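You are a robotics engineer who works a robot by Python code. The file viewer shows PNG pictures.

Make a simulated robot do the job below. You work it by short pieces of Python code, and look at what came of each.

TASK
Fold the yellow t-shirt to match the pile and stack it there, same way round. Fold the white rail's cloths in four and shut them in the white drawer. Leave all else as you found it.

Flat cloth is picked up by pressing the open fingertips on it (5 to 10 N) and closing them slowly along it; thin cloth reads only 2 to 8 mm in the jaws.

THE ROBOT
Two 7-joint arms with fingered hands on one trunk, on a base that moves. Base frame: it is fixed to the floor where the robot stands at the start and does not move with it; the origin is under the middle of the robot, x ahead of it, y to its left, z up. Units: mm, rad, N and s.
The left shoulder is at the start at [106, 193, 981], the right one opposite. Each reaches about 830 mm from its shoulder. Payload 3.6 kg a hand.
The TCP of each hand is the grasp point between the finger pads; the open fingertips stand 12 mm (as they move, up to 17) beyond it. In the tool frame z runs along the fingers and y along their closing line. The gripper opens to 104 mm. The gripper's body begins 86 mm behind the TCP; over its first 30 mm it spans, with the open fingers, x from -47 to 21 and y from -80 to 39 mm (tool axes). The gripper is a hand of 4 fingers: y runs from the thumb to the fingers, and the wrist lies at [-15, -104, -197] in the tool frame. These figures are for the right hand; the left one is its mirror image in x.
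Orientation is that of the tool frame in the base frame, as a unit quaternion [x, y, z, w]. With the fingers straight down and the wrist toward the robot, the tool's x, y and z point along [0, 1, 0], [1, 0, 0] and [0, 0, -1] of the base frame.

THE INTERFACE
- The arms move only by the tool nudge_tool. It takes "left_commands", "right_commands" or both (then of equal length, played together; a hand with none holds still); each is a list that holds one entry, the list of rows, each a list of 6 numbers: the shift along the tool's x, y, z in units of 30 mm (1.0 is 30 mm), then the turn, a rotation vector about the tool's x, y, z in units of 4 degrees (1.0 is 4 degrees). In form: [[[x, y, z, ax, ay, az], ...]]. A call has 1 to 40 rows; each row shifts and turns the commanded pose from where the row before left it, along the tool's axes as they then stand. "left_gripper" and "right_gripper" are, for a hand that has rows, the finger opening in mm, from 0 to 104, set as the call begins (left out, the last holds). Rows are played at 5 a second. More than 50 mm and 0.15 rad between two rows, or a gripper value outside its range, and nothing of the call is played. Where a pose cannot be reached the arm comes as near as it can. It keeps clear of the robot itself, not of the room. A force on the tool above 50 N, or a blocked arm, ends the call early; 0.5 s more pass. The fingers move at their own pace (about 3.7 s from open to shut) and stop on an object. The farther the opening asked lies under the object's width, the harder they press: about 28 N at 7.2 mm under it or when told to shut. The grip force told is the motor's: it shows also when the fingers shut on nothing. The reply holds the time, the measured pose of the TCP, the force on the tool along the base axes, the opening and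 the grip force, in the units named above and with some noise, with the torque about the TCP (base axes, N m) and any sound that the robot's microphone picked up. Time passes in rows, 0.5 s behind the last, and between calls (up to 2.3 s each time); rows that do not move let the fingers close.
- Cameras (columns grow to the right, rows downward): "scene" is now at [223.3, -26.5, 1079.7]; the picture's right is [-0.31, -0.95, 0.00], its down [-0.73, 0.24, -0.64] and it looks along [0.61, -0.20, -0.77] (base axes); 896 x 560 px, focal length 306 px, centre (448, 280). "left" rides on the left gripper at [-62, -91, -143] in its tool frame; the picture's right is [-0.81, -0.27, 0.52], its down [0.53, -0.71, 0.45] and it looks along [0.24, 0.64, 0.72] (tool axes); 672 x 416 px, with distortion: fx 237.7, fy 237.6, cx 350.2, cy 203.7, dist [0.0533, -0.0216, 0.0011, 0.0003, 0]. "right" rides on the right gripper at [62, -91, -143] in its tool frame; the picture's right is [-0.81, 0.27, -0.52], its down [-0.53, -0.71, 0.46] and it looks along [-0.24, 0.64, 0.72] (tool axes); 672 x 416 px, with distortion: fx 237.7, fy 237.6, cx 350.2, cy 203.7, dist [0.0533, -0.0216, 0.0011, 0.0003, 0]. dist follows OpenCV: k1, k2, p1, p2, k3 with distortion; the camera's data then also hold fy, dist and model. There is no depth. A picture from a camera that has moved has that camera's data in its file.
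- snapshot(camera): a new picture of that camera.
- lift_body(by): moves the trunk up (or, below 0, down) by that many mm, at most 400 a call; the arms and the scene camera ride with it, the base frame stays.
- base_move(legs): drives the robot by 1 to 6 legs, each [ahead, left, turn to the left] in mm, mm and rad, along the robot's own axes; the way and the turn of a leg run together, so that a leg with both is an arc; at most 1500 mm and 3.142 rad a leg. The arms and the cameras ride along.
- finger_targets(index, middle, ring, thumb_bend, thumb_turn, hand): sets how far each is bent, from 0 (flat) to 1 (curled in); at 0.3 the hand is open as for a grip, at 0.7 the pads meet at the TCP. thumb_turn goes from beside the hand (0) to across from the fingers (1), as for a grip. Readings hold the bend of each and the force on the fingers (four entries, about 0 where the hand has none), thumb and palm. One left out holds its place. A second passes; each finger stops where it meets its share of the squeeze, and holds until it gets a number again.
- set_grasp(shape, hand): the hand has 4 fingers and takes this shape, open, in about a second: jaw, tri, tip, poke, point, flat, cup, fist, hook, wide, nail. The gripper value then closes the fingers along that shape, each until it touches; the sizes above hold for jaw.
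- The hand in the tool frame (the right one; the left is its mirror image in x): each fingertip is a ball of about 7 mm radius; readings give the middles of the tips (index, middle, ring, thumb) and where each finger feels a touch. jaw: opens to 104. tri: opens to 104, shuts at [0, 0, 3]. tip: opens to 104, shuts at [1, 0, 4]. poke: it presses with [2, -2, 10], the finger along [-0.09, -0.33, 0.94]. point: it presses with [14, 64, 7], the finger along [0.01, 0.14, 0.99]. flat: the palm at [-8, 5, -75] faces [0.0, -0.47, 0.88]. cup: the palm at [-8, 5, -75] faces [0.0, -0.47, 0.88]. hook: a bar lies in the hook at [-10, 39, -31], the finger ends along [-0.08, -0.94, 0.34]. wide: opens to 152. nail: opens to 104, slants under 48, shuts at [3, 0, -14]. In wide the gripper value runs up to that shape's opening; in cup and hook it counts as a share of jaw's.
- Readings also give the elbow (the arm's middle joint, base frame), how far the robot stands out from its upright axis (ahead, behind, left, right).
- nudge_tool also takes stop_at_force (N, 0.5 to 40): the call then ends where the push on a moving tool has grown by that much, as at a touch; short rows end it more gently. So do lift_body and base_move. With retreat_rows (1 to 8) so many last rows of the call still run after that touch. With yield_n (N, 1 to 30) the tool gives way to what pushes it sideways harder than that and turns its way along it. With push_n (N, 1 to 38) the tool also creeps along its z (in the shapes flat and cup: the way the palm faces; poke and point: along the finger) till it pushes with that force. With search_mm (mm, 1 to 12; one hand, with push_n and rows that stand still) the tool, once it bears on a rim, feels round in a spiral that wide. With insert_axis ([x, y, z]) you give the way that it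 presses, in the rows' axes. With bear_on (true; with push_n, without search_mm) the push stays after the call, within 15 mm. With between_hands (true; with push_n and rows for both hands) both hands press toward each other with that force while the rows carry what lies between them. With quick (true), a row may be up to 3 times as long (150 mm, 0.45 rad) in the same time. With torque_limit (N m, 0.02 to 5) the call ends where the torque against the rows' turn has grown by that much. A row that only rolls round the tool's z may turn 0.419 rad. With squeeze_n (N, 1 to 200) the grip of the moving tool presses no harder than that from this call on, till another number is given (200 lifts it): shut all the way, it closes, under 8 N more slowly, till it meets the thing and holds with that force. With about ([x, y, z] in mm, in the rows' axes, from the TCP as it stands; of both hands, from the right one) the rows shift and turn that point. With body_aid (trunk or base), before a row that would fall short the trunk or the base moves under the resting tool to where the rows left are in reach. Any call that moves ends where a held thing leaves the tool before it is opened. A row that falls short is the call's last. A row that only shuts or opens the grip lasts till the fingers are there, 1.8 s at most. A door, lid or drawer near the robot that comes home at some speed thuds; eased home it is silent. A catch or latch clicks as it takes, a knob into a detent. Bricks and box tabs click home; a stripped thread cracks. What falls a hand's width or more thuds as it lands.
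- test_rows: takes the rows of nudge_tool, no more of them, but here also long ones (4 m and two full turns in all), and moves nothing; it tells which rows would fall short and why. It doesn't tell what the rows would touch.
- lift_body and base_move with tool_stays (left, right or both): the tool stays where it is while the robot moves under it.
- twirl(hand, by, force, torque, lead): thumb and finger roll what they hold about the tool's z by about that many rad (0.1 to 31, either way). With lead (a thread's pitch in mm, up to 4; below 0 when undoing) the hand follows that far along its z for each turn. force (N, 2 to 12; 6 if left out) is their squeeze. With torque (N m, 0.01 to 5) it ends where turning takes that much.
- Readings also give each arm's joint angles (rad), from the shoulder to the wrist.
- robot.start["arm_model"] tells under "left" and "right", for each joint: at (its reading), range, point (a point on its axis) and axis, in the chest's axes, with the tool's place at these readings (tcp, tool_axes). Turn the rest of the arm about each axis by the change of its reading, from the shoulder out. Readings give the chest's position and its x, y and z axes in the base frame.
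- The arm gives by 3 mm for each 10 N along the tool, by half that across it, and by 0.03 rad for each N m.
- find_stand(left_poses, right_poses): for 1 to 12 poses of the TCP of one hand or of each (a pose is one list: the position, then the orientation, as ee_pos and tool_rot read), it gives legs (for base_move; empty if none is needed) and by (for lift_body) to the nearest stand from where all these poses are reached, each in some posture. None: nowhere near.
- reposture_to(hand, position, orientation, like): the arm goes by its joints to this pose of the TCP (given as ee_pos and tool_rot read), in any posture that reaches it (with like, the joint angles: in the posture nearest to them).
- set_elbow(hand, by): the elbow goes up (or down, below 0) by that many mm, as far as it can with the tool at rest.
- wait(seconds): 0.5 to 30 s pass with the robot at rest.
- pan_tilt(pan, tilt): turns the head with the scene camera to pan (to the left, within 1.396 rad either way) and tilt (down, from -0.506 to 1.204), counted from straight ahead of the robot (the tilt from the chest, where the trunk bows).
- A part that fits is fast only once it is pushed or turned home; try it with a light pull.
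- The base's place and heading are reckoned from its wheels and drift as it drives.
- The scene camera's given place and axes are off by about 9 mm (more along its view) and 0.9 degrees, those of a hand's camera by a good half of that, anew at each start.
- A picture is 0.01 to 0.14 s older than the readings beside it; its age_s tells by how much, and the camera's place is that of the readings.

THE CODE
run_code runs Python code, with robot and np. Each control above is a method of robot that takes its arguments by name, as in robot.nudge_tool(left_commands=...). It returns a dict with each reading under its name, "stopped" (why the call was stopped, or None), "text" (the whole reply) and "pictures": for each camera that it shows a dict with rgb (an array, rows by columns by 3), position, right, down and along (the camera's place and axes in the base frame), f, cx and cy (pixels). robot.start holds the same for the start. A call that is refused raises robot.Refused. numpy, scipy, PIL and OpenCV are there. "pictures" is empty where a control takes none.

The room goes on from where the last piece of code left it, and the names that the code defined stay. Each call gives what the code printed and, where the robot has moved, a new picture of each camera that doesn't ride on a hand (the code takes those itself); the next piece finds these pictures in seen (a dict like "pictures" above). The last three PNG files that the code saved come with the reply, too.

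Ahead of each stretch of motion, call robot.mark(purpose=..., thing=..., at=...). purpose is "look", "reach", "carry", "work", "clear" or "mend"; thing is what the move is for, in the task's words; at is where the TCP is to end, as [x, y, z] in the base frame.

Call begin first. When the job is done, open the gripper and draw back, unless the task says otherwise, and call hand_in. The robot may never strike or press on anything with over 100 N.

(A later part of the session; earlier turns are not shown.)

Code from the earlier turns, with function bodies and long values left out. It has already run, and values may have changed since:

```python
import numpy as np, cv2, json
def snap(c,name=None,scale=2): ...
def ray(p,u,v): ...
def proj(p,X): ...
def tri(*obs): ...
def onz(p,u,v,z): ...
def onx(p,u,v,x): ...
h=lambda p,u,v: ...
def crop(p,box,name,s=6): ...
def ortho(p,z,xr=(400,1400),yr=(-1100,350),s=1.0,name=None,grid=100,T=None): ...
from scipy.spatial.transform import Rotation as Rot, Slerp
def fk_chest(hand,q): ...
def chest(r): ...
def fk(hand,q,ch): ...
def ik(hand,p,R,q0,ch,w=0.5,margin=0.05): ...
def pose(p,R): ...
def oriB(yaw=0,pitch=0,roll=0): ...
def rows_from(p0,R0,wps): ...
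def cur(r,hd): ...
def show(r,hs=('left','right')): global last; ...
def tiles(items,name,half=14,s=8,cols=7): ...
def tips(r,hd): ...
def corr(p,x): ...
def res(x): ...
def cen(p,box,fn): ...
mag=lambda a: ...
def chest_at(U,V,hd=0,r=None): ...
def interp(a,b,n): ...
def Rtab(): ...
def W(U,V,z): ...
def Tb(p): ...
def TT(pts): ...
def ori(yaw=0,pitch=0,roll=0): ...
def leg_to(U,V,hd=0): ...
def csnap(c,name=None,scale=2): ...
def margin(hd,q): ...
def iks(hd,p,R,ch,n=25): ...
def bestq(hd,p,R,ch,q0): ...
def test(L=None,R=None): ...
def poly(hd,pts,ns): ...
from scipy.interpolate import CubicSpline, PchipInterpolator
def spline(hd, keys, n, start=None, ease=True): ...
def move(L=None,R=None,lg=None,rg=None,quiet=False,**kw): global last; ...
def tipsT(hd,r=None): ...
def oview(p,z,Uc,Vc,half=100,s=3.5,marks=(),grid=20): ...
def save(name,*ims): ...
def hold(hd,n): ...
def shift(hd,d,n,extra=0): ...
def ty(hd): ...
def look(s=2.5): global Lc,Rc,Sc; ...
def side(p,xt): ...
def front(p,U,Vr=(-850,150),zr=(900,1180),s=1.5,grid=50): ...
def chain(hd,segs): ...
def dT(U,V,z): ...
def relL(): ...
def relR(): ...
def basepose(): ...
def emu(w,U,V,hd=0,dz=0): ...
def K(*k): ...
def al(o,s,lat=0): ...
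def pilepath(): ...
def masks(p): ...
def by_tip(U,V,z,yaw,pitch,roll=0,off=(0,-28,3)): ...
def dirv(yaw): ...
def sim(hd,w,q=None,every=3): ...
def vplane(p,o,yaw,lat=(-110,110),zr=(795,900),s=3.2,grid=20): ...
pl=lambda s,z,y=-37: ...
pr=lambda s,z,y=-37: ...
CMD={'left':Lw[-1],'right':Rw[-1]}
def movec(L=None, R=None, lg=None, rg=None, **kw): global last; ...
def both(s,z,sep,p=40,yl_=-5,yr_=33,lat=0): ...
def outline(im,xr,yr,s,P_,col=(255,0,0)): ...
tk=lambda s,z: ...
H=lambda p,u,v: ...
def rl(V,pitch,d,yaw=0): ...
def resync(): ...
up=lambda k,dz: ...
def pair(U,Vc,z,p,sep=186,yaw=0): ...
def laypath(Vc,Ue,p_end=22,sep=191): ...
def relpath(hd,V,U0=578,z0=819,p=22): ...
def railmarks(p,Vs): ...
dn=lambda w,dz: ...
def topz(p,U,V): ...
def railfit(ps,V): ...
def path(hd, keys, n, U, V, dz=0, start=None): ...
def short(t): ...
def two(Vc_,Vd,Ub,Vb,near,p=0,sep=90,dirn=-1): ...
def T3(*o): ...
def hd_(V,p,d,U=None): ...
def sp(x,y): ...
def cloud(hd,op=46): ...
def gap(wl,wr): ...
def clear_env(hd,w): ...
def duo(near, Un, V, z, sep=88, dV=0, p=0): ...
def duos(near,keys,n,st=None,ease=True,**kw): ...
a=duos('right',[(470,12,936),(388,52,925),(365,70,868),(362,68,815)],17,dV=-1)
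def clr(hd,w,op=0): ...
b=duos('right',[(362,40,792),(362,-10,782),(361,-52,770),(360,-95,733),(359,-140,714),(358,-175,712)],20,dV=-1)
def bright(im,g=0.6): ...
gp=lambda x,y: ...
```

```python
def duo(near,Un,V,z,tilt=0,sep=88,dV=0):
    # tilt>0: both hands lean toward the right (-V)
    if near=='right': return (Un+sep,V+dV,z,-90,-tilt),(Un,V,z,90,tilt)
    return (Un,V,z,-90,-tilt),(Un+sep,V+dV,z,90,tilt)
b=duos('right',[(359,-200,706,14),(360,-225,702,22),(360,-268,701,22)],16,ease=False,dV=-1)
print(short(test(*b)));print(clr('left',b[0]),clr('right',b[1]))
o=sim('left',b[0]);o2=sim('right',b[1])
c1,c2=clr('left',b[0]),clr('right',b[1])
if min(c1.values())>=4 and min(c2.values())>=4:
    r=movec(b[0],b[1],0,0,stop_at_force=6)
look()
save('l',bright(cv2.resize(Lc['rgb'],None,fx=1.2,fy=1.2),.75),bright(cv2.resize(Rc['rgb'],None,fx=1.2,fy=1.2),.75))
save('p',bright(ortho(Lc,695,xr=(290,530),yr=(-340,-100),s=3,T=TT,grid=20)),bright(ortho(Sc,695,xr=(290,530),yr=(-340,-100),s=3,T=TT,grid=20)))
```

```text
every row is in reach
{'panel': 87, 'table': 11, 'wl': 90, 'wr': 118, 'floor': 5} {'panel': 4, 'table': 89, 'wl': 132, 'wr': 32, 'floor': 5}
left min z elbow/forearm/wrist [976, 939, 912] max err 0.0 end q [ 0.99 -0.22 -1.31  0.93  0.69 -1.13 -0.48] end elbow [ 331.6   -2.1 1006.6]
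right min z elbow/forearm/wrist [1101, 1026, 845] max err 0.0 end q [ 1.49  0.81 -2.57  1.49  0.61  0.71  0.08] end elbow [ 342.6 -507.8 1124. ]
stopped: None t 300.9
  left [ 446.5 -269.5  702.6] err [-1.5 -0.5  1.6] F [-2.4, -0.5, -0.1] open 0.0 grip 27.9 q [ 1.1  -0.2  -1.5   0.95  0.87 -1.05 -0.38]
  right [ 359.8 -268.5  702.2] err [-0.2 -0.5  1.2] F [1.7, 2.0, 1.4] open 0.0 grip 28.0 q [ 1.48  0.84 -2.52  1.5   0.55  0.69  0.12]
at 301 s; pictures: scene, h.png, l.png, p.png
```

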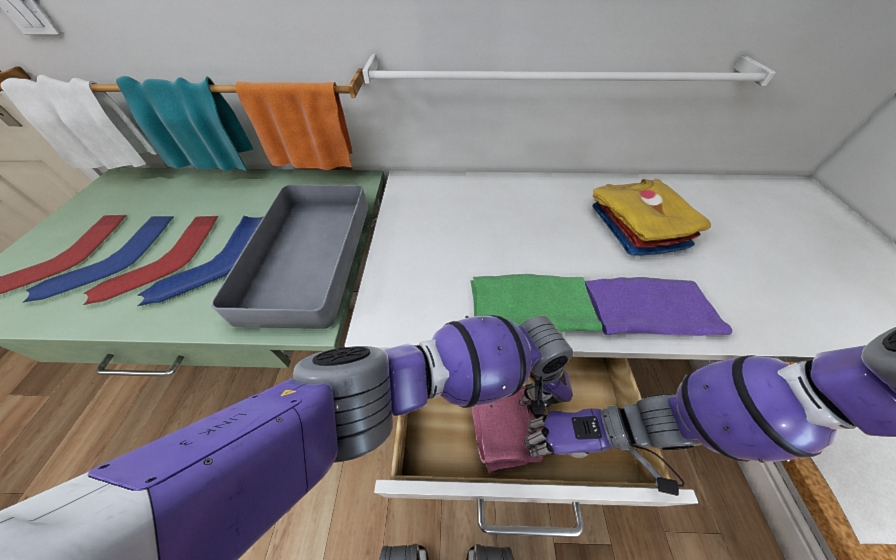

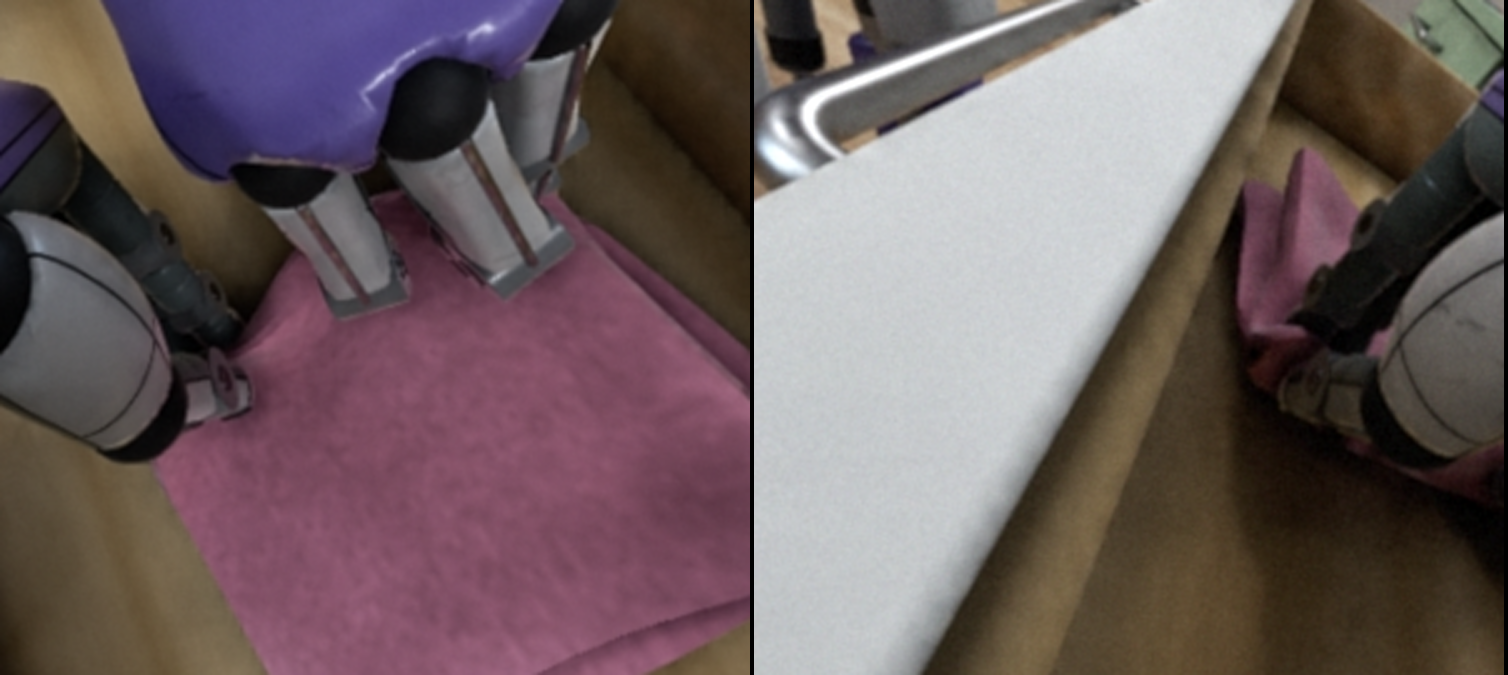

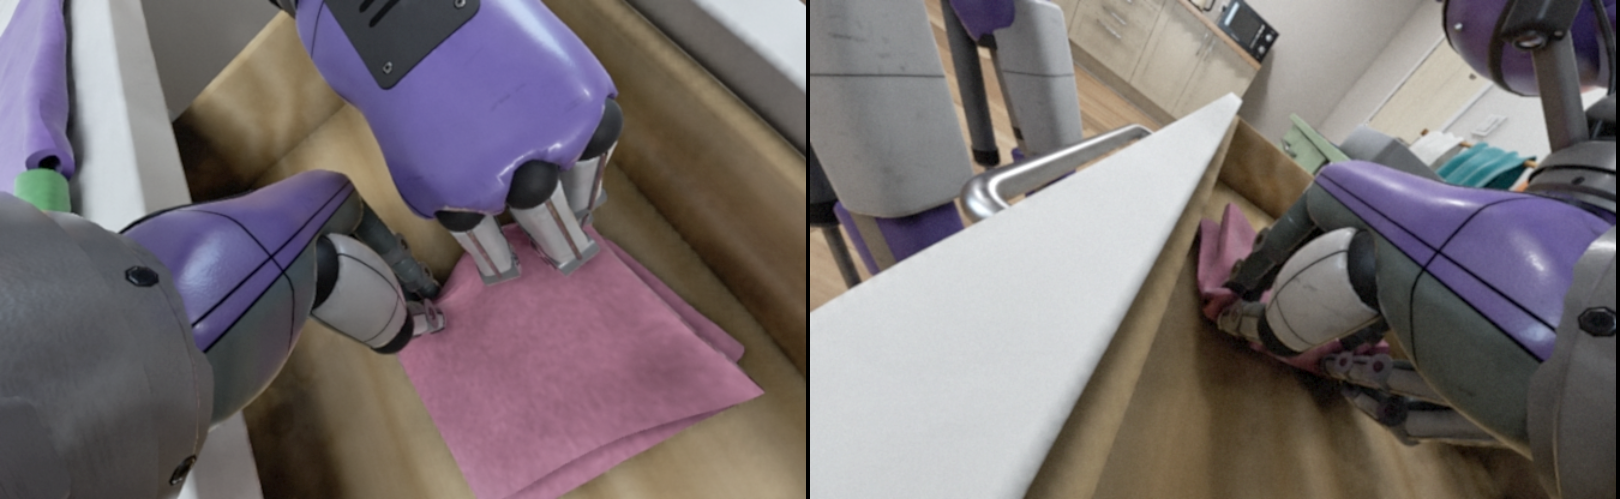

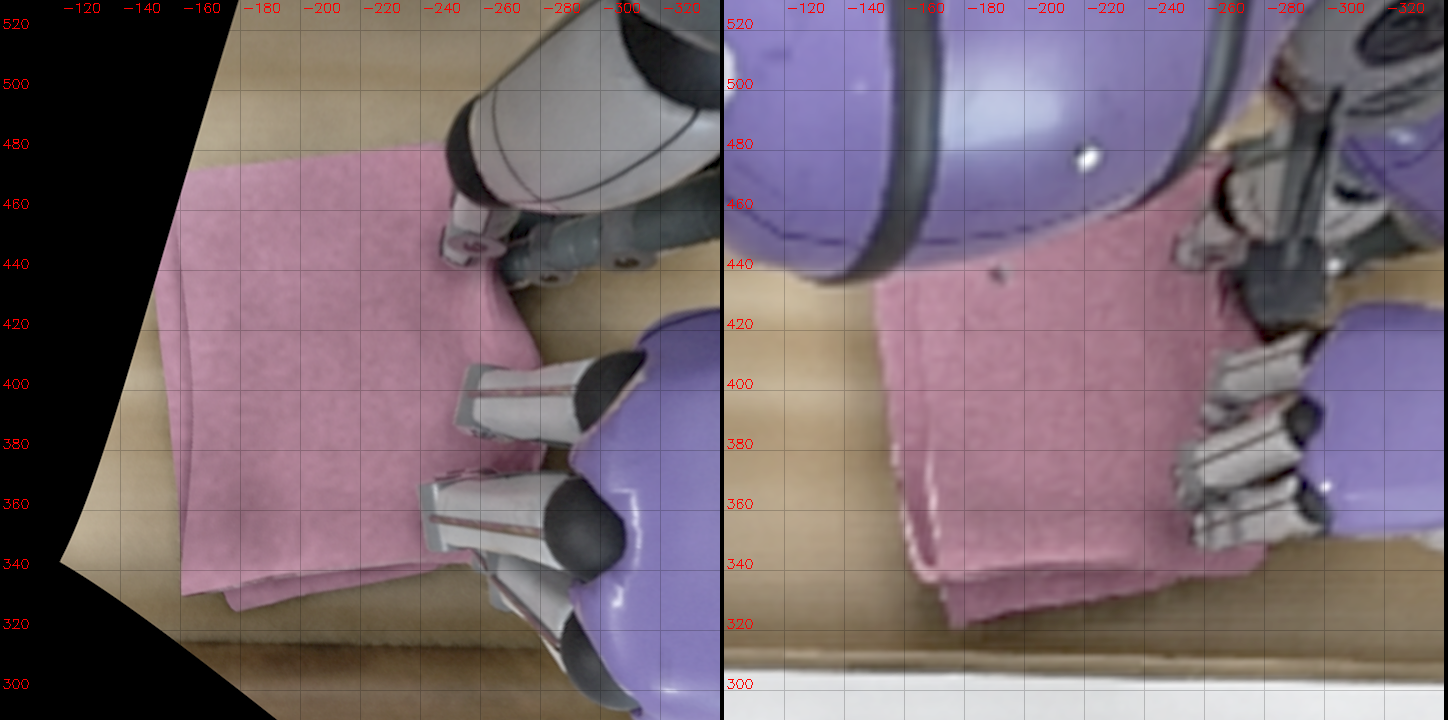

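```python
b=duos('right',[(360,-283,701,21)],3,ease=False,dV=-1)
c=duos('right',[(360,-300,705,10)],9,st=(b[0][-1],b[1][-1]),ease=False,dV=-1)
print(clr('left',b[0]),clr('right',b[1]),clr('left',c[0],40),clr('right',c[1],40))
r=movec(b[0],b[1])
robot.mark(purpose='clear',thing='pink cloth',at=W(360,-300,705).tolist())
r=movec(c[0],c[1],42,42)
look()
save('l',bright(cv2.resize(Lc['rgb'],None,fx=1.2,fy=1.2),.75),bright(cv2.resize(Rc['rgb'],None,fx=1.2,fy=1.2),.75))
save('p',bright(ortho(Lc,695,xr=(290,530),yr=(-360,-120),s=3,T=TT,grid=20)),bright(ortho(Sc,695,xr=(290,530),yr=(-360,-120),s=3,T=TT,grid=20)))
```

```text
{'panel': 96, 'table': 11, 'wl': 206, 'wr': 106, 'floor': 5} {'panel': 4, 'table': 89, 'wl': 235, 'wr': 22, 'floor': 5} {'panel': 92, 'table': 11, 'wl': 201, 'wr': 100, 'floor': 0} {'panel': 9, 'table': 91, 'wl': 228, 'wr': 24, 'floor': 0}
stopped: None t 302.0
  left [ 446.5 -284.2  702.3] err [-1.5 -0.2  1.3] F [-2.8, -0.7, 0.0] open 0.0 grip 28.5 q [ 1.1  -0.25 -1.5   0.88  0.88 -1.03 -0.4 ]
  right [ 359.3 -283.1  702.2] err [-0.7 -0.1  1.2] F [2.7, 1.9, 1.5] open 0.0 grip 28.0 q [ 1.44  0.9  -2.44  1.5   0.41  0.67  0.21]
stopped: None t 304.3
  left [ 447.5 -300.6  706.3] err [-0.5  0.4  1.3] F [-0.3, 0.4, 0.2] open 41.6 grip 0.0 q [ 1.09 -0.15 -1.51  0.99  0.96 -0.85 -0.44]
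  right [ 358.8 -300.   706.1] err [-1.2  0.   1.1] F [-0.2, 0.3, -0.2] open 42.3 grip 0.1 q [ 1.48  1.   -2.35  1.66  0.06  0.39  0.51]
at 304 s; pictures: scene, h.png, l.png, p.png
```

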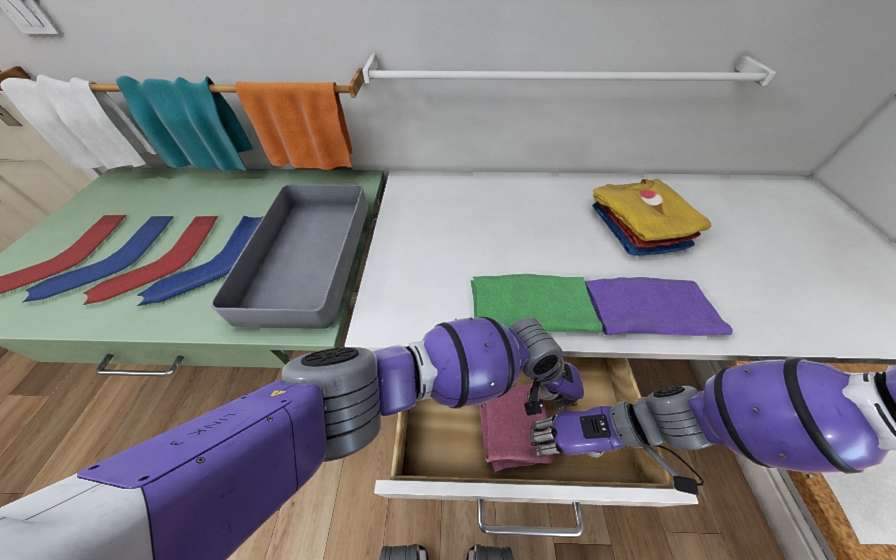

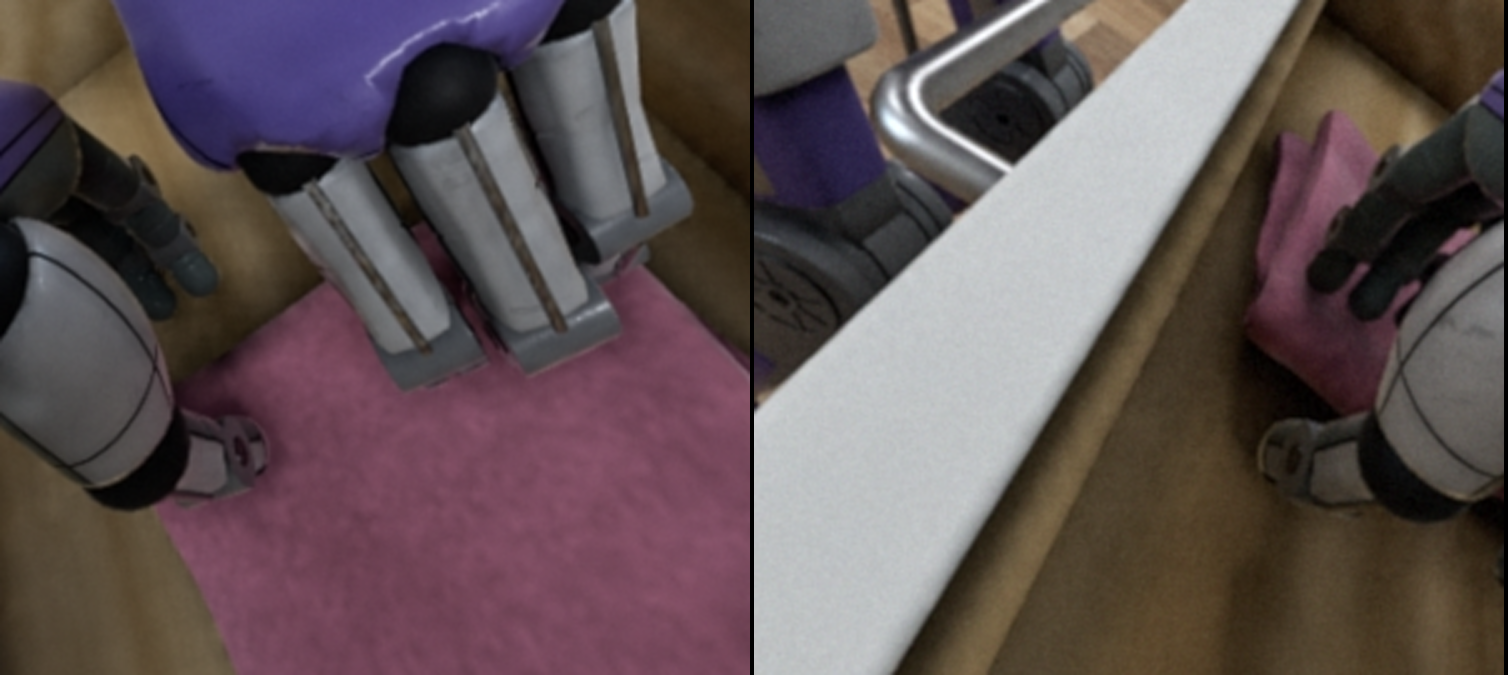

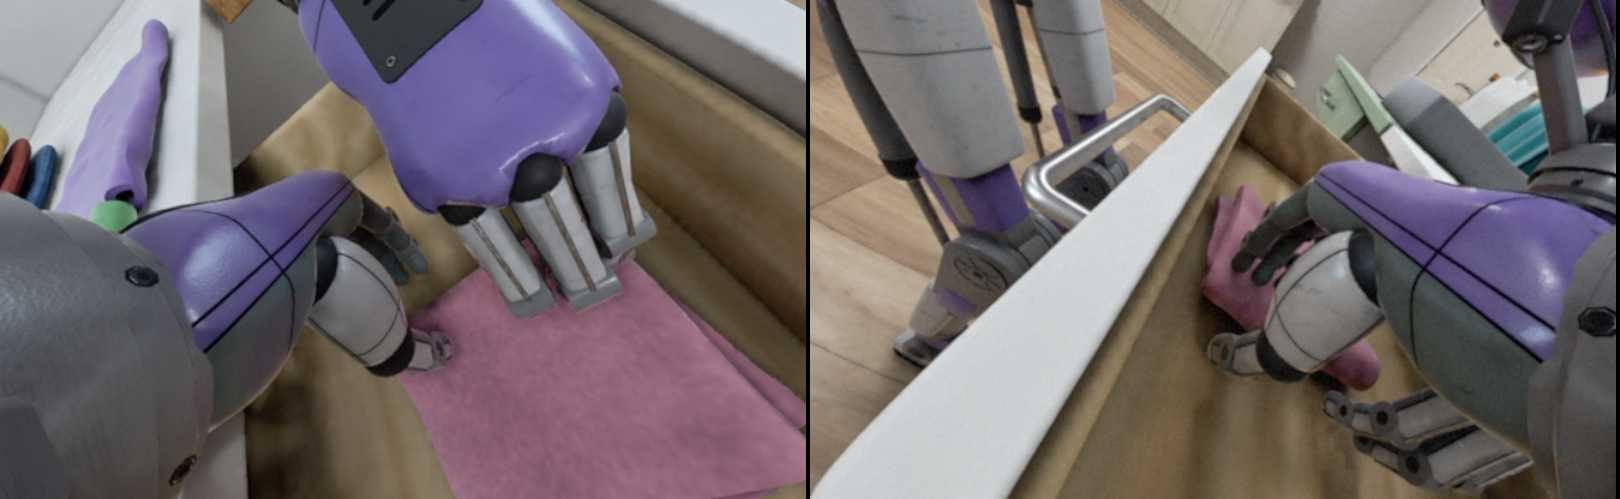

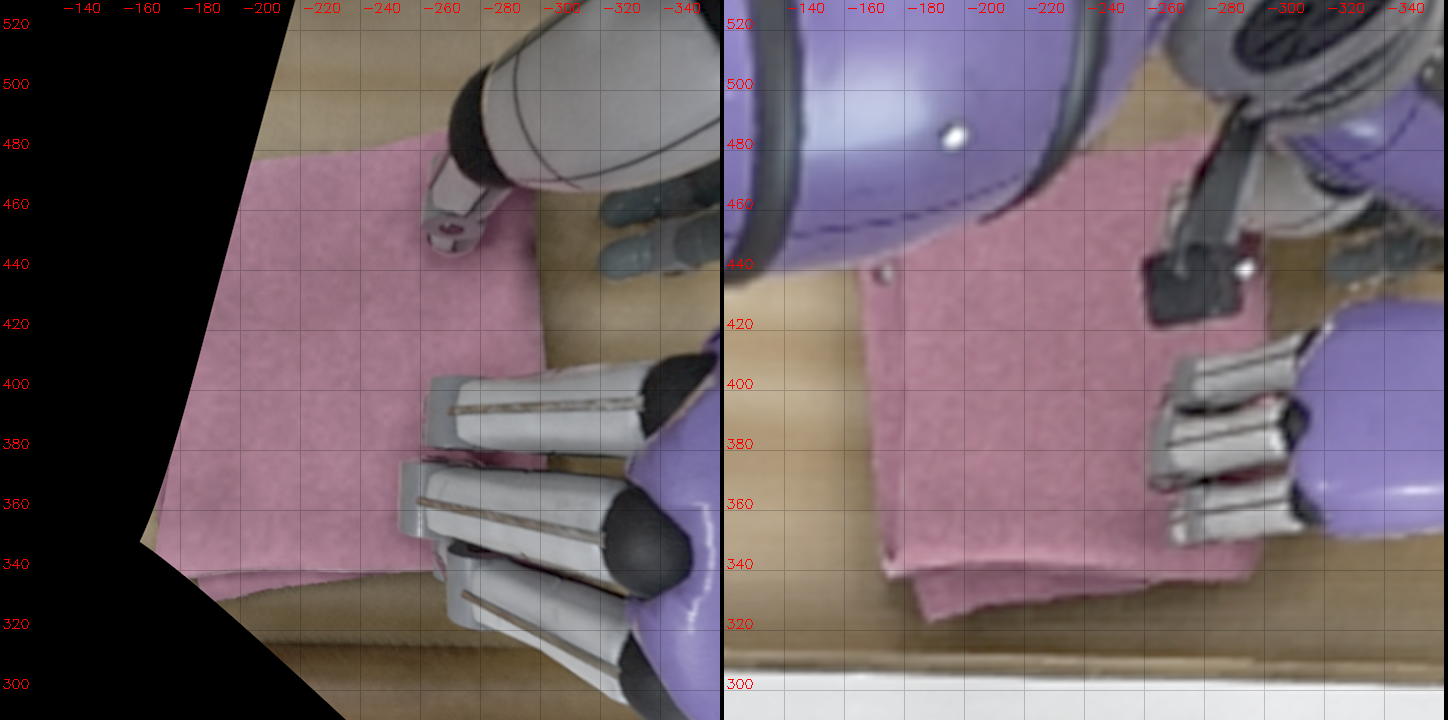

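```python
Un=577;Vn,Vf=-264.5,-272.5
wl=chain('left',[([(447,-300,750,-90,-6),(450,-245,825,-90,0),(490,-185,868,-88,0)],15)]);wl=spline('left',[(447,-300,750,-90,-6),(450,-245,825,-90,0),(490,-185,868,-88,0),(548,-190,866,-88,0),(Un-8,Vn,842,-90,0)],32,start=CMD['left'])
wr=spline('right',[(360,-301,750,90,6),(372,-335,822,88,2),(470,-385,868,84,0),(640,-372,868,86,0),(Un+88,Vf,842,90,0)],32,start=CMD['right'])
print(short(test(wl,wr)));print(gap(wl,wr))
print(clr('left',wl[2:],42),clr('right',wr[2:],42))
o=sim('left',wl);o2=sim('right',wr)
for x,y in zip(o[::4]+o[-1:],o2[::4]+o2[-1:]): print(x[0].round(),x[3].round(2),y[0].round(),y[3].round(2))
```

```text
every row is in reach
[12, 12, 12, 12, 11, 10, 8, 5, 4, 1, 3, 7, 25, 42, 60, 77, 91, 101, 105, 104, 101, 96, 90, 81, 66, 47, 26, 17, 18, 15, 17, 20]
{'panel': 108, 'table': 16, 'wl': 167, 'wr': 104, 'floor': 31} {'panel': 25, 'table': 32, 'wl': 232, 'wr': 86, 'floor': 40}
left min z elbow/forearm/wrist [1018, 974, 923] max err 0.0 end q [ 1.33  0.01 -1.28  1.09  1.32 -0.98 -0.7 ] end elbow [ 411.3   69.7 1073.4]
right min z elbow/forearm/wrist [1151, 1062, 892] max err 0.0 end q [ 1.77  0.48 -2.13  0.8  -0.43  0.99  1.4 ] end elbow [ 430.3 -414.4 1180.7]
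[ 355.   21. 1018.] [ 1.1  -0.14 -1.5   1.02  0.96 -0.86 -0.43] [ 308. -546. 1151.] [ 1.53  1.01 -2.39  1.7   0.05  0.36  0.53]
[ 364.   45. 1020.] [ 1.12 -0.06 -1.48  1.19  0.95 -0.9  -0.36] [ 307. -558. 1195.] [ 1.79  1.07 -2.57  1.91 -0.21  0.24  0.84]
[ 374.   80. 1025.] [ 1.15  0.05 -1.44  1.41  0.95 -0.95 -0.3 ] [ 250. -588. 1227.] [ 2.02  1.3  -2.57  2.05 -0.96  0.4   1.59]
[ 378.  135. 1033.] [ 1.17  0.22 -1.39  1.65  1.01 -0.98 -0.28] [ 240. -592. 1240.] [ 2.16  1.34 -2.5   1.94 -0.92  0.61  1.63]
[ 383.  179. 1054.] [ 1.23  0.37 -1.32  1.76  1.11 -1.03 -0.3 ] [ 297. -568. 1242.] [ 2.07  1.15 -2.35  1.63 -0.68  0.74  1.51]
[ 394.  174. 1065.] [ 1.28  0.35 -1.28  1.62  1.23 -1.03 -0.44] [ 369. -513. 1219.] [ 1.9   0.86 -2.2   1.15 -0.49  0.94  1.38]
[ 406.  145. 1072.] [ 1.32  0.25 -1.26  1.4   1.31 -1.03 -0.59] [ 400. -475. 1204.] [ 1.84  0.7  -2.16  0.92 -0.45  1.03  1.36]
[ 412.  100. 1073.] [ 1.33  0.11 -1.27  1.21  1.32 -1.01 -0.66] [ 420. -440. 1191.] [ 1.8   0.57 -2.14  0.86 -0.44  1.01  1.38]
[ 411.   70. 1073.] [ 1.33  0.01 -1.28  1.09  1.32 -0.98 -0.7 ] [ 430. -414. 1181.] [ 1.77  0.48 -2.13  0.8  -0.43  0.99  1.4 ]
at 304 s; pictures: scene
```

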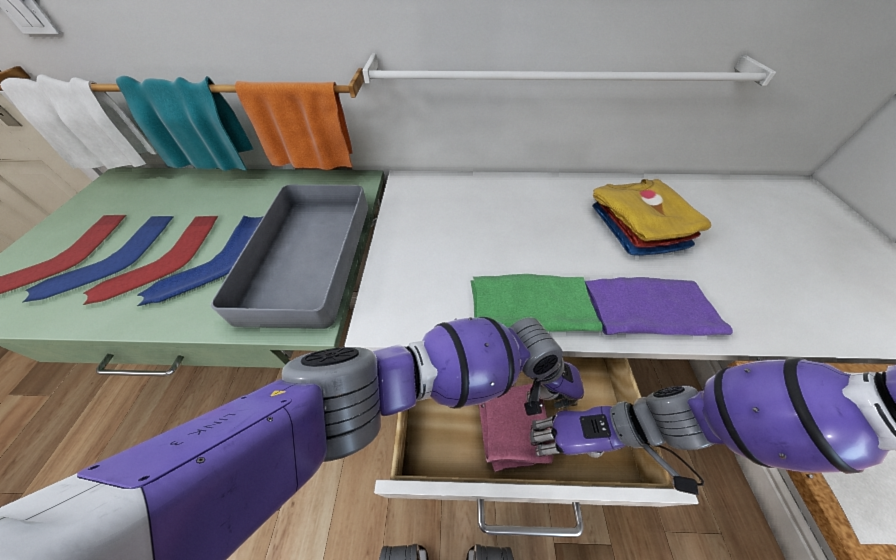

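```python
def sync(KL,KR,n,st=None,ease=True):
    st=st or (CMD['left'],CMD['right']);out=[];D=[]
    PR_=[([s[0]]+[W(*k[:3]) for k in K_],[s[1]]+[ori(*k[3:]) for k in K_]) for s,K_ in zip(st,(KL,KR))]
    d=np.max([[max(np.linalg.norm(P[i+1]-P[i]),250*Rot.from_matrix(R[i].T@R[i+1]).magnitude(),1e-3) for i in range(len(KL))] for P,R in PR_],0)
    t=np.r_[0,np.cumsum(d)];t/=t[-1];s=np.linspace(0,1,n+1)[1:]
    if ease: s=0.5*s+0.5*(1-np.cos(np.pi*s))/2
    s=np.clip(s,0,1)
    for P,R in PR_:
        f=PchipInterpolator(t,np.array(P));sl=Slerp(t,Rot.from_matrix(R));out.append([(f(x),sl(x).as_matrix()) for x in s])
    return out
KL=[(447,-299,748,-90,-6),(450,-225,822,-90,0),(495,-190,868,-88,0),(555,-195,866,-88,0),(Un-8,Vn,842,-90,0)]
KR=[(358,-302,748,90,6),(360,-350,818,88,2),(480,-385,868,84,0),(652,-362,868,88,0),(Un+88,Vf,842,90,0)]
wl,wr=sync(KL,KR,31)
print(short(test(wl,wr)));print(gap(wl,wr))
print(clr('left',wl[2:],42),clr('right',wr[2:],42))
print([j['range'] for j in robot.start['arm_model']['right']['joints']] if 'joints' in robot.start['arm_model']['right'] else robot.start['arm_model']['right'])
# later steps for the green cloth
g=duos('left',[(Un,Vn,817),(Un,Vn,930),(470,-130,936),(388,30,925),(365,70,868),(362,68,815),(362,40,792),(362,-10,782,6),(361,-45,770,14),(360,-72,732,21),(360,-95,708,22),(360,-128,701,22)],40,st=(wl[-1],wr[-1]),dV=-8,ease=False)
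print(clr('left',g[0][8:]),clr('right',g[1][8:]),min(gap(*g)))
o=sim('left',wl+g[0]);o2=sim('right',wr+g[1])
for x,y in zip(o[30::4]+o[-1:],o2[30::4]+o2[-1:]): print(x[0].round(),x[3].round(2),y[0].round(),y[3].round(2),round(x[4]),round(y[4]))
print(short(test(wl[1::3]+[wl[-1]]+g[0][1::2],wr[1::3]+[wr[-1]]+g[1][1::2])))
```

```text
every row is in reach
[13, 13, 13, 14, 13, 13, 17, 19, 23, 35, 46, 60, 72, 83, 90, 93, 95, 97, 97, 95, 91, 87, 82, 73, 59, 40, 23, 23, 19, 20, 20]
{'panel': 112, 'table': 17, 'wl': 168, 'wr': 108, 'floor': 44} {'panel': 23, 'table': 32, 'wl': 232, 'wr': 85, 'floor': 44}
{'at': [0.83497, 1.9813, 0.16144, 2.29703, 1.62351, -1.05959, 0.85067], 'range': [[-1.15192, 2.96706], [-0.40143, 2.56563], [-2.56563, 2.56563], [0.03491, 2.51327], [-2.86234, 2.86234], [-2.00713, 2.00713], [-3.00197, 3.00197]], 'point': [[20.0, -124.6, 0.0], [20.0, -192.6, 0.0], [-7.7, -278.4, 25.1], [-56.2, -476.8, 107.8], [4.3, -435.0, 170.6], [123.8, -306.4, 257.3], [177.2, -306.0, 244.0]], 'axis': [[0.0, -1.0, 0.0], [-0.6713, 0.0, -0.7412], [-0.2958, -0.9169, 0.2679], [-0.7787, 0.3939, 0.4883], [0.6101, 0.6568, 0.4431], [0.187, -0.6628, 0.725], [0.97, 0.0078, -0.2431]], 'slides': [False, False, False, False, False, False, False], 'tcp': [328.9, -289.5, 169.6], 'tool_axes': [[-0.0064, 1.0, 0.0063], [0.7779, 0.001, 0.6284], [0.6284, 0.009, -0.7779]]}
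{'panel': 25, 'table': 99, 'wl': 15, 'wr': 254, 'floor': 5} {'panel': 54, 'table': 11, 'wl': 18, 'wr': 123, 'floor': 5} 11
left min z elbow/forearm/wrist [981, 946, 923] max err 0.0 end q [ 0.88  0.34 -1.46  1.71  0.62 -1.2  -0.21] end elbow [303.5 169.4 980.8]
right min z elbow/forearm/wrist [1116, 1027, 851] max err 7.1 end q [ 1.56  0.45 -2.57  1.46 -2.   -0.55  3.  ] end elbow [ 408.6 -413.2 1116.3]
[ 412.   70. 1074.] [ 1.33  0.01 -1.28  1.09  1.32 -0.98 -0.69] [ 430. -415. 1180.] [ 1.77  0.48 -2.13  0.8  -0.44  0.99  1.4 ] 0 0
[ 421.   73. 1089.] [ 1.39  0.02 -1.26  1.13  1.34 -1.04 -0.65] [ 428. -429. 1208.] [ 1.87  0.53 -2.15  0.92 -0.46  0.99  1.47] 0 0
[ 432.   93. 1108.] [ 1.46  0.09 -1.24  1.3   1.35 -1.12 -0.52] [ 421. -447. 1249.] [ 2.02  0.59 -2.18  1.1  -0.49  0.97  1.59] 0 0
[ 408.  184. 1093.] [ 1.38  0.38 -1.24  1.76  1.29 -1.15 -0.35] [ 417. -449. 1282.] [ 2.15  0.6  -2.28  1.52 -0.56  0.66  1.82] 0 0
[ 363.  268. 1095.] [ 1.29  0.68 -1.21  2.1   1.3  -1.13 -0.31] [ 432. -405. 1311.] [ 2.24  0.44 -2.38  1.75 -0.58  0.39  2.04] 0 0
[ 297.  341. 1122.] [ 1.19  1.   -1.17  2.29  1.39 -1.04 -0.44] [ 447. -327. 1332.] [ 2.29  0.18 -2.42  1.81 -0.53  0.18  2.21] 0 0
[ 233.  385. 1164.] [ 1.08  1.28 -1.17  2.36  1.5  -0.89 -0.67] [ 446. -252. 1332.] [ 2.29 -0.07 -2.43  1.78 -0.46  0.04  2.31] 0 0
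[ 218.  384. 1148.] [ 0.92  1.28 -1.28  2.21  1.44 -0.71 -0.87] [ 451. -213. 1263.] [ 2.08 -0.2  -2.51  1.62 -0.48 -0.06  2.3 ] 0 0
[ 248.  344. 1083.] [ 0.88  1.02 -1.31  2.13  1.08 -0.8  -0.58] [ 460. -289. 1207.] [ 1.89  0.05 -2.49  1.65 -0.66 -0.1   2.17] 0 0
[ 293.  250. 1013.] [ 0.9   0.62 -1.4   2.    0.72 -1.18 -0.25] [ 439. -372. 1156.] [ 1.72  0.31 -2.57  1.59 -1.81 -0.41  3.  ] 0 2
[304. 169. 981.] [ 0.88  0.34 -1.46  1.71  0.62 -1.2  -0.21] [ 409. -413. 1116.] [ 1.56  0.45 -2.57  1.46 -2.   -0.55  3.  ] 0 7
[304. 169. 981.] [ 0.88  0.34 -1.46  1.71  0.62 -1.2  -0.21] [ 409. -413. 1116.] [ 1.56  0.45 -2.57  1.46 -2.   -0.55  3.  ] 0 7
every row is in reach
at 304 s; pictures: scene
```

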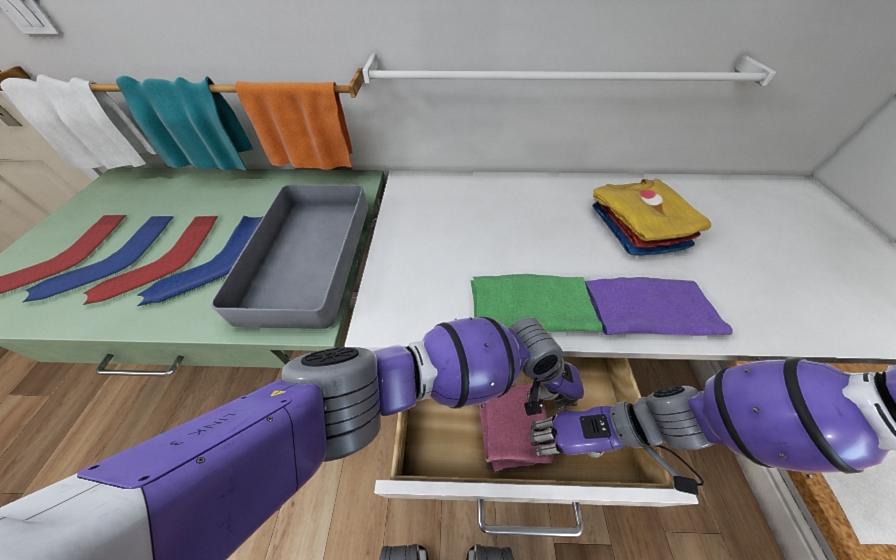

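```python
robot.mark(purpose='reach',thing='green cloth',at=W(Un,Vn,817).tolist())
r=movec(wl,wr,44,44)
look()
save('p',ortho(Lc,803,xr=(520,740),yr=(-450,-110),s=1.45,T=TT,grid=20),ortho(Rc,803,xr=(520,740),yr=(-450,-110),s=1.45,T=TT,grid=20),ortho(Sc,803,xr=(520,740),yr=(-450,-110),s=1.45,T=TT,grid=20))
save('d',bright(ortho(Sc,695,xr=(290,530),yr=(-480,0),s=3,T=TT,grid=20)))
```

```text
stopped: None t 311.1
  left [ 568.5 -264.3  843.2] err [-0.5  0.2  1.2] F [0.0, 0.8, 0.4] open 43.0 grip 0.2 q [ 1.37  0.02 -1.34  1.1   1.37 -0.95 -0.68]
  right [ 664.3 -272.4  842.8] err [-0.7  0.1  0.8] F [0.0, -0.2, -0.3] open 43.7 grip 0.0 q [ 1.7   0.52 -1.91  0.81 -0.66  1.03  1.49]
at 311 s; pictures: scene, h.png, p.png, d.png
```

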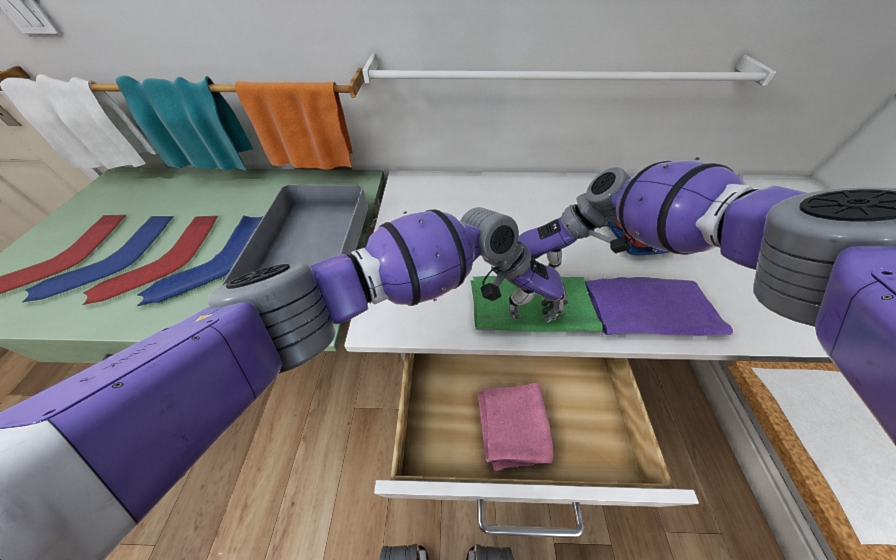

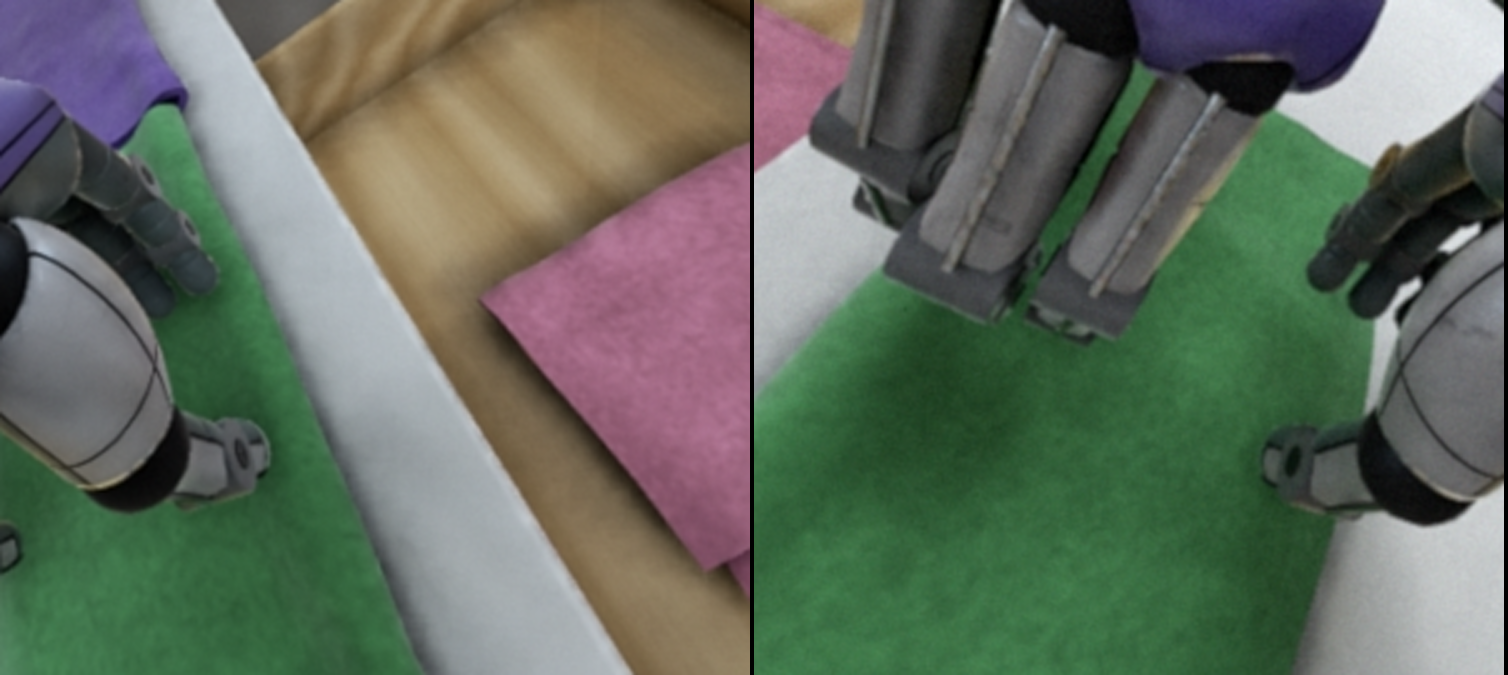

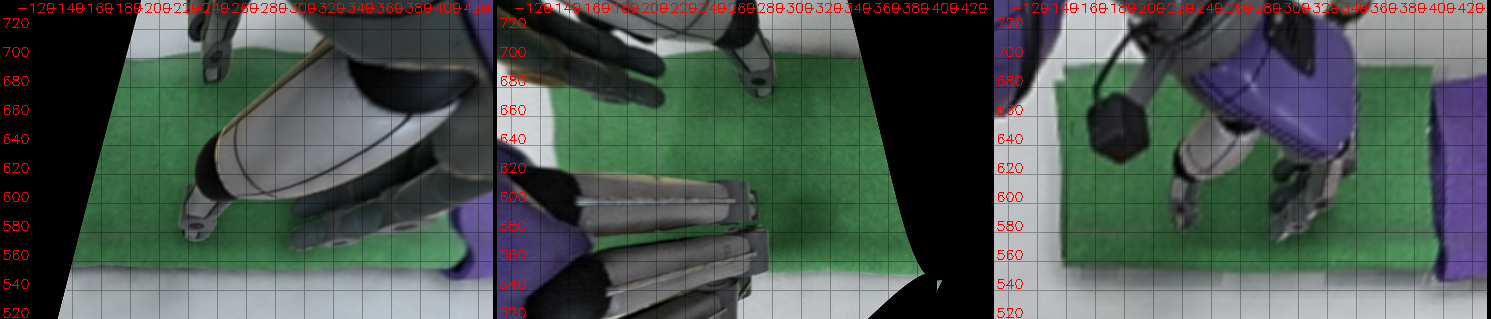

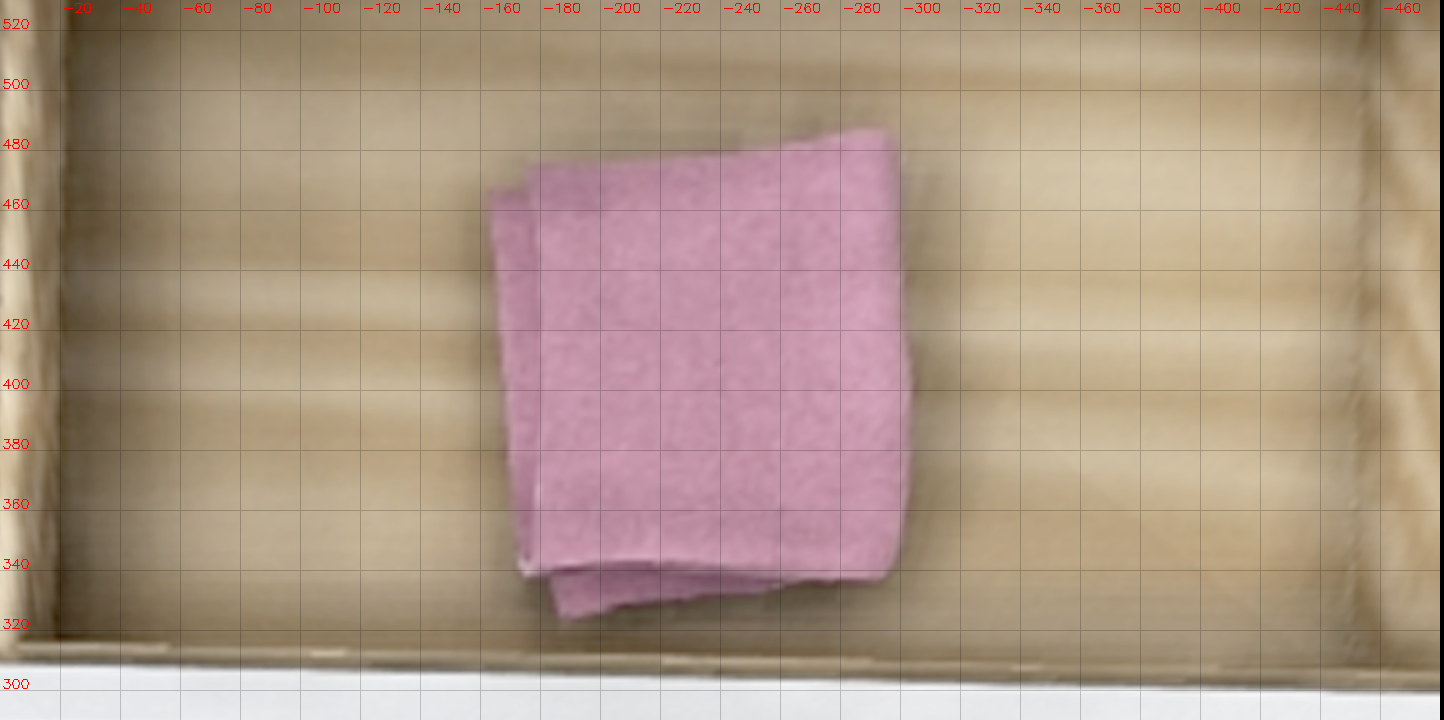

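```python
Vn,Vf=-264.5,-271.5
wl=spline('left',[(Un,Vn,824,-90,0)],4,start=CMD['left']);wr=spline('right',[(Un+88,Vf,824,90,1.5)],4,start=CMD['right'])
r=movec(wl,wr)
r=move(shift('left',(0,0,-4),2,4),shift('right',(0,0,-4),2,4),push_n=7)
print(tipsT('left'));print(tipsT('right'))
ok=r['stopped'] is None and r['left_contact_force'][2]>4.5 and r['right_contact_force'][2]>4.5
if ok:
    robot.mark(purpose='work',thing='green cloth',at=W(Un,Vn,817).tolist())
    r=move(hold('left',12),hold('right',12),0,0,push_n=7)
    print(tipsT('left'));print(tipsT('right'))
look()
save('p',ortho(Rc,803,xr=(520,740),yr=(-450,-110),s=2.2,T=TT,grid=20),ortho(Sc,803,xr=(520,740),yr=(-450,-110),s=2.2,T=TT,grid=20))
```

```text
stopped: None t 312.3
  left [ 577.1 -264.6  825.1] err [ 0.1 -0.1  1.1] F [0.0, 0.3, 0.6] open 43.0 grip 0.0 q [ 1.35 -0.02 -1.33  0.98  1.4  -0.94 -0.77]
  right [ 664.4 -272.1  824.8] err [-0.6 -0.6  0.8] F [-0.4, 0.1, -0.3] open 43.7 grip 0.1 q [ 1.64  0.48 -1.87  0.7  -0.63  1.07  1.42]
stopped: None t 314.0
  left [ 576.7 -264.9  816.7] err [-0.4 -0.3 -4.4] rot err 0.3 F [0.0, 1.5, 6.9] open 44.4 grip 0.1 ff [0.1, 0.0, 0.0, 0.1, 0.0, 0.0] q [ 1.34 -0.03 -1.32  0.95  1.4  -0.92 -0.8 ]
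  right [ 664.6 -272.   818.2] err [ 0.2  0.1 -2.6] rot err 0.3 F [-1.4, -1.1, 7.3] open 44.4 grip 0.0 ff [0.0, 0.1, 0.1, 0.0, 0.0, 0.0] q [ 1.62  0.46 -1.87  0.66 -0.63  1.08  1.4 ]
  >> left joints allow a turn about the tool's z of: [0.349, -2.094]
  >> right joints allow a turn about the tool's z of: [0.873, -0.175]
[[ 571.4 -293.3  812.6]
 [ 588.6 -294.1  812.8]
 [ 605.  -294.   816.8]
 [ 576.5 -235.7  813.4]]
[[ 658.4 -242.9  815.2]
 [ 675.5 -242.6  814.5]
 [ 691.7 -241.8  818.3]
 [ 664.4 -302.6  814.5]]
stopped: None t 318.5
  left [ 578.7 -265.8  817.5] err [ 2.  -0.9  0.8] rot err 0.3 F [4.6, -0.9, 6.6] open 0.0 grip 27.9 ff [0.0, 0.1, 0.0, 0.0, 0.1, 0.0] q [ 1.34 -0.03 -1.32  0.95  1.4  -0.92 -0.81]
  right [ 664.8 -271.4  818.4] err [0.2 0.6 0.2] rot err 0.3 F [-3.2, 0.7, 7.2] open 0.0 grip 27.6 ff [0.0, 0.0, 0.1, 0.0, 0.1, 0.1] q [ 1.62  0.46 -1.87  0.67 -0.63  1.07  1.4 ]
  >> left joints allow a turn about the tool's z of: [0.349, -2.094]
  >> right joints allow a turn about the tool's z of: [0.873, -0.175]
[[ 571.7 -274.1  813.3]
 [ 587.4 -271.4  812. ]
 [ 606.2 -268.   816.2]
 [ 580.9 -255.6  814.5]]
[[ 658.1 -266.   814. ]
 [ 673.  -268.   814.1]
 [ 691.9 -271.2  818.6]
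 [ 662.5 -284.3  814.8]]
at 319 s; pictures: scene, h.png, p.png
```

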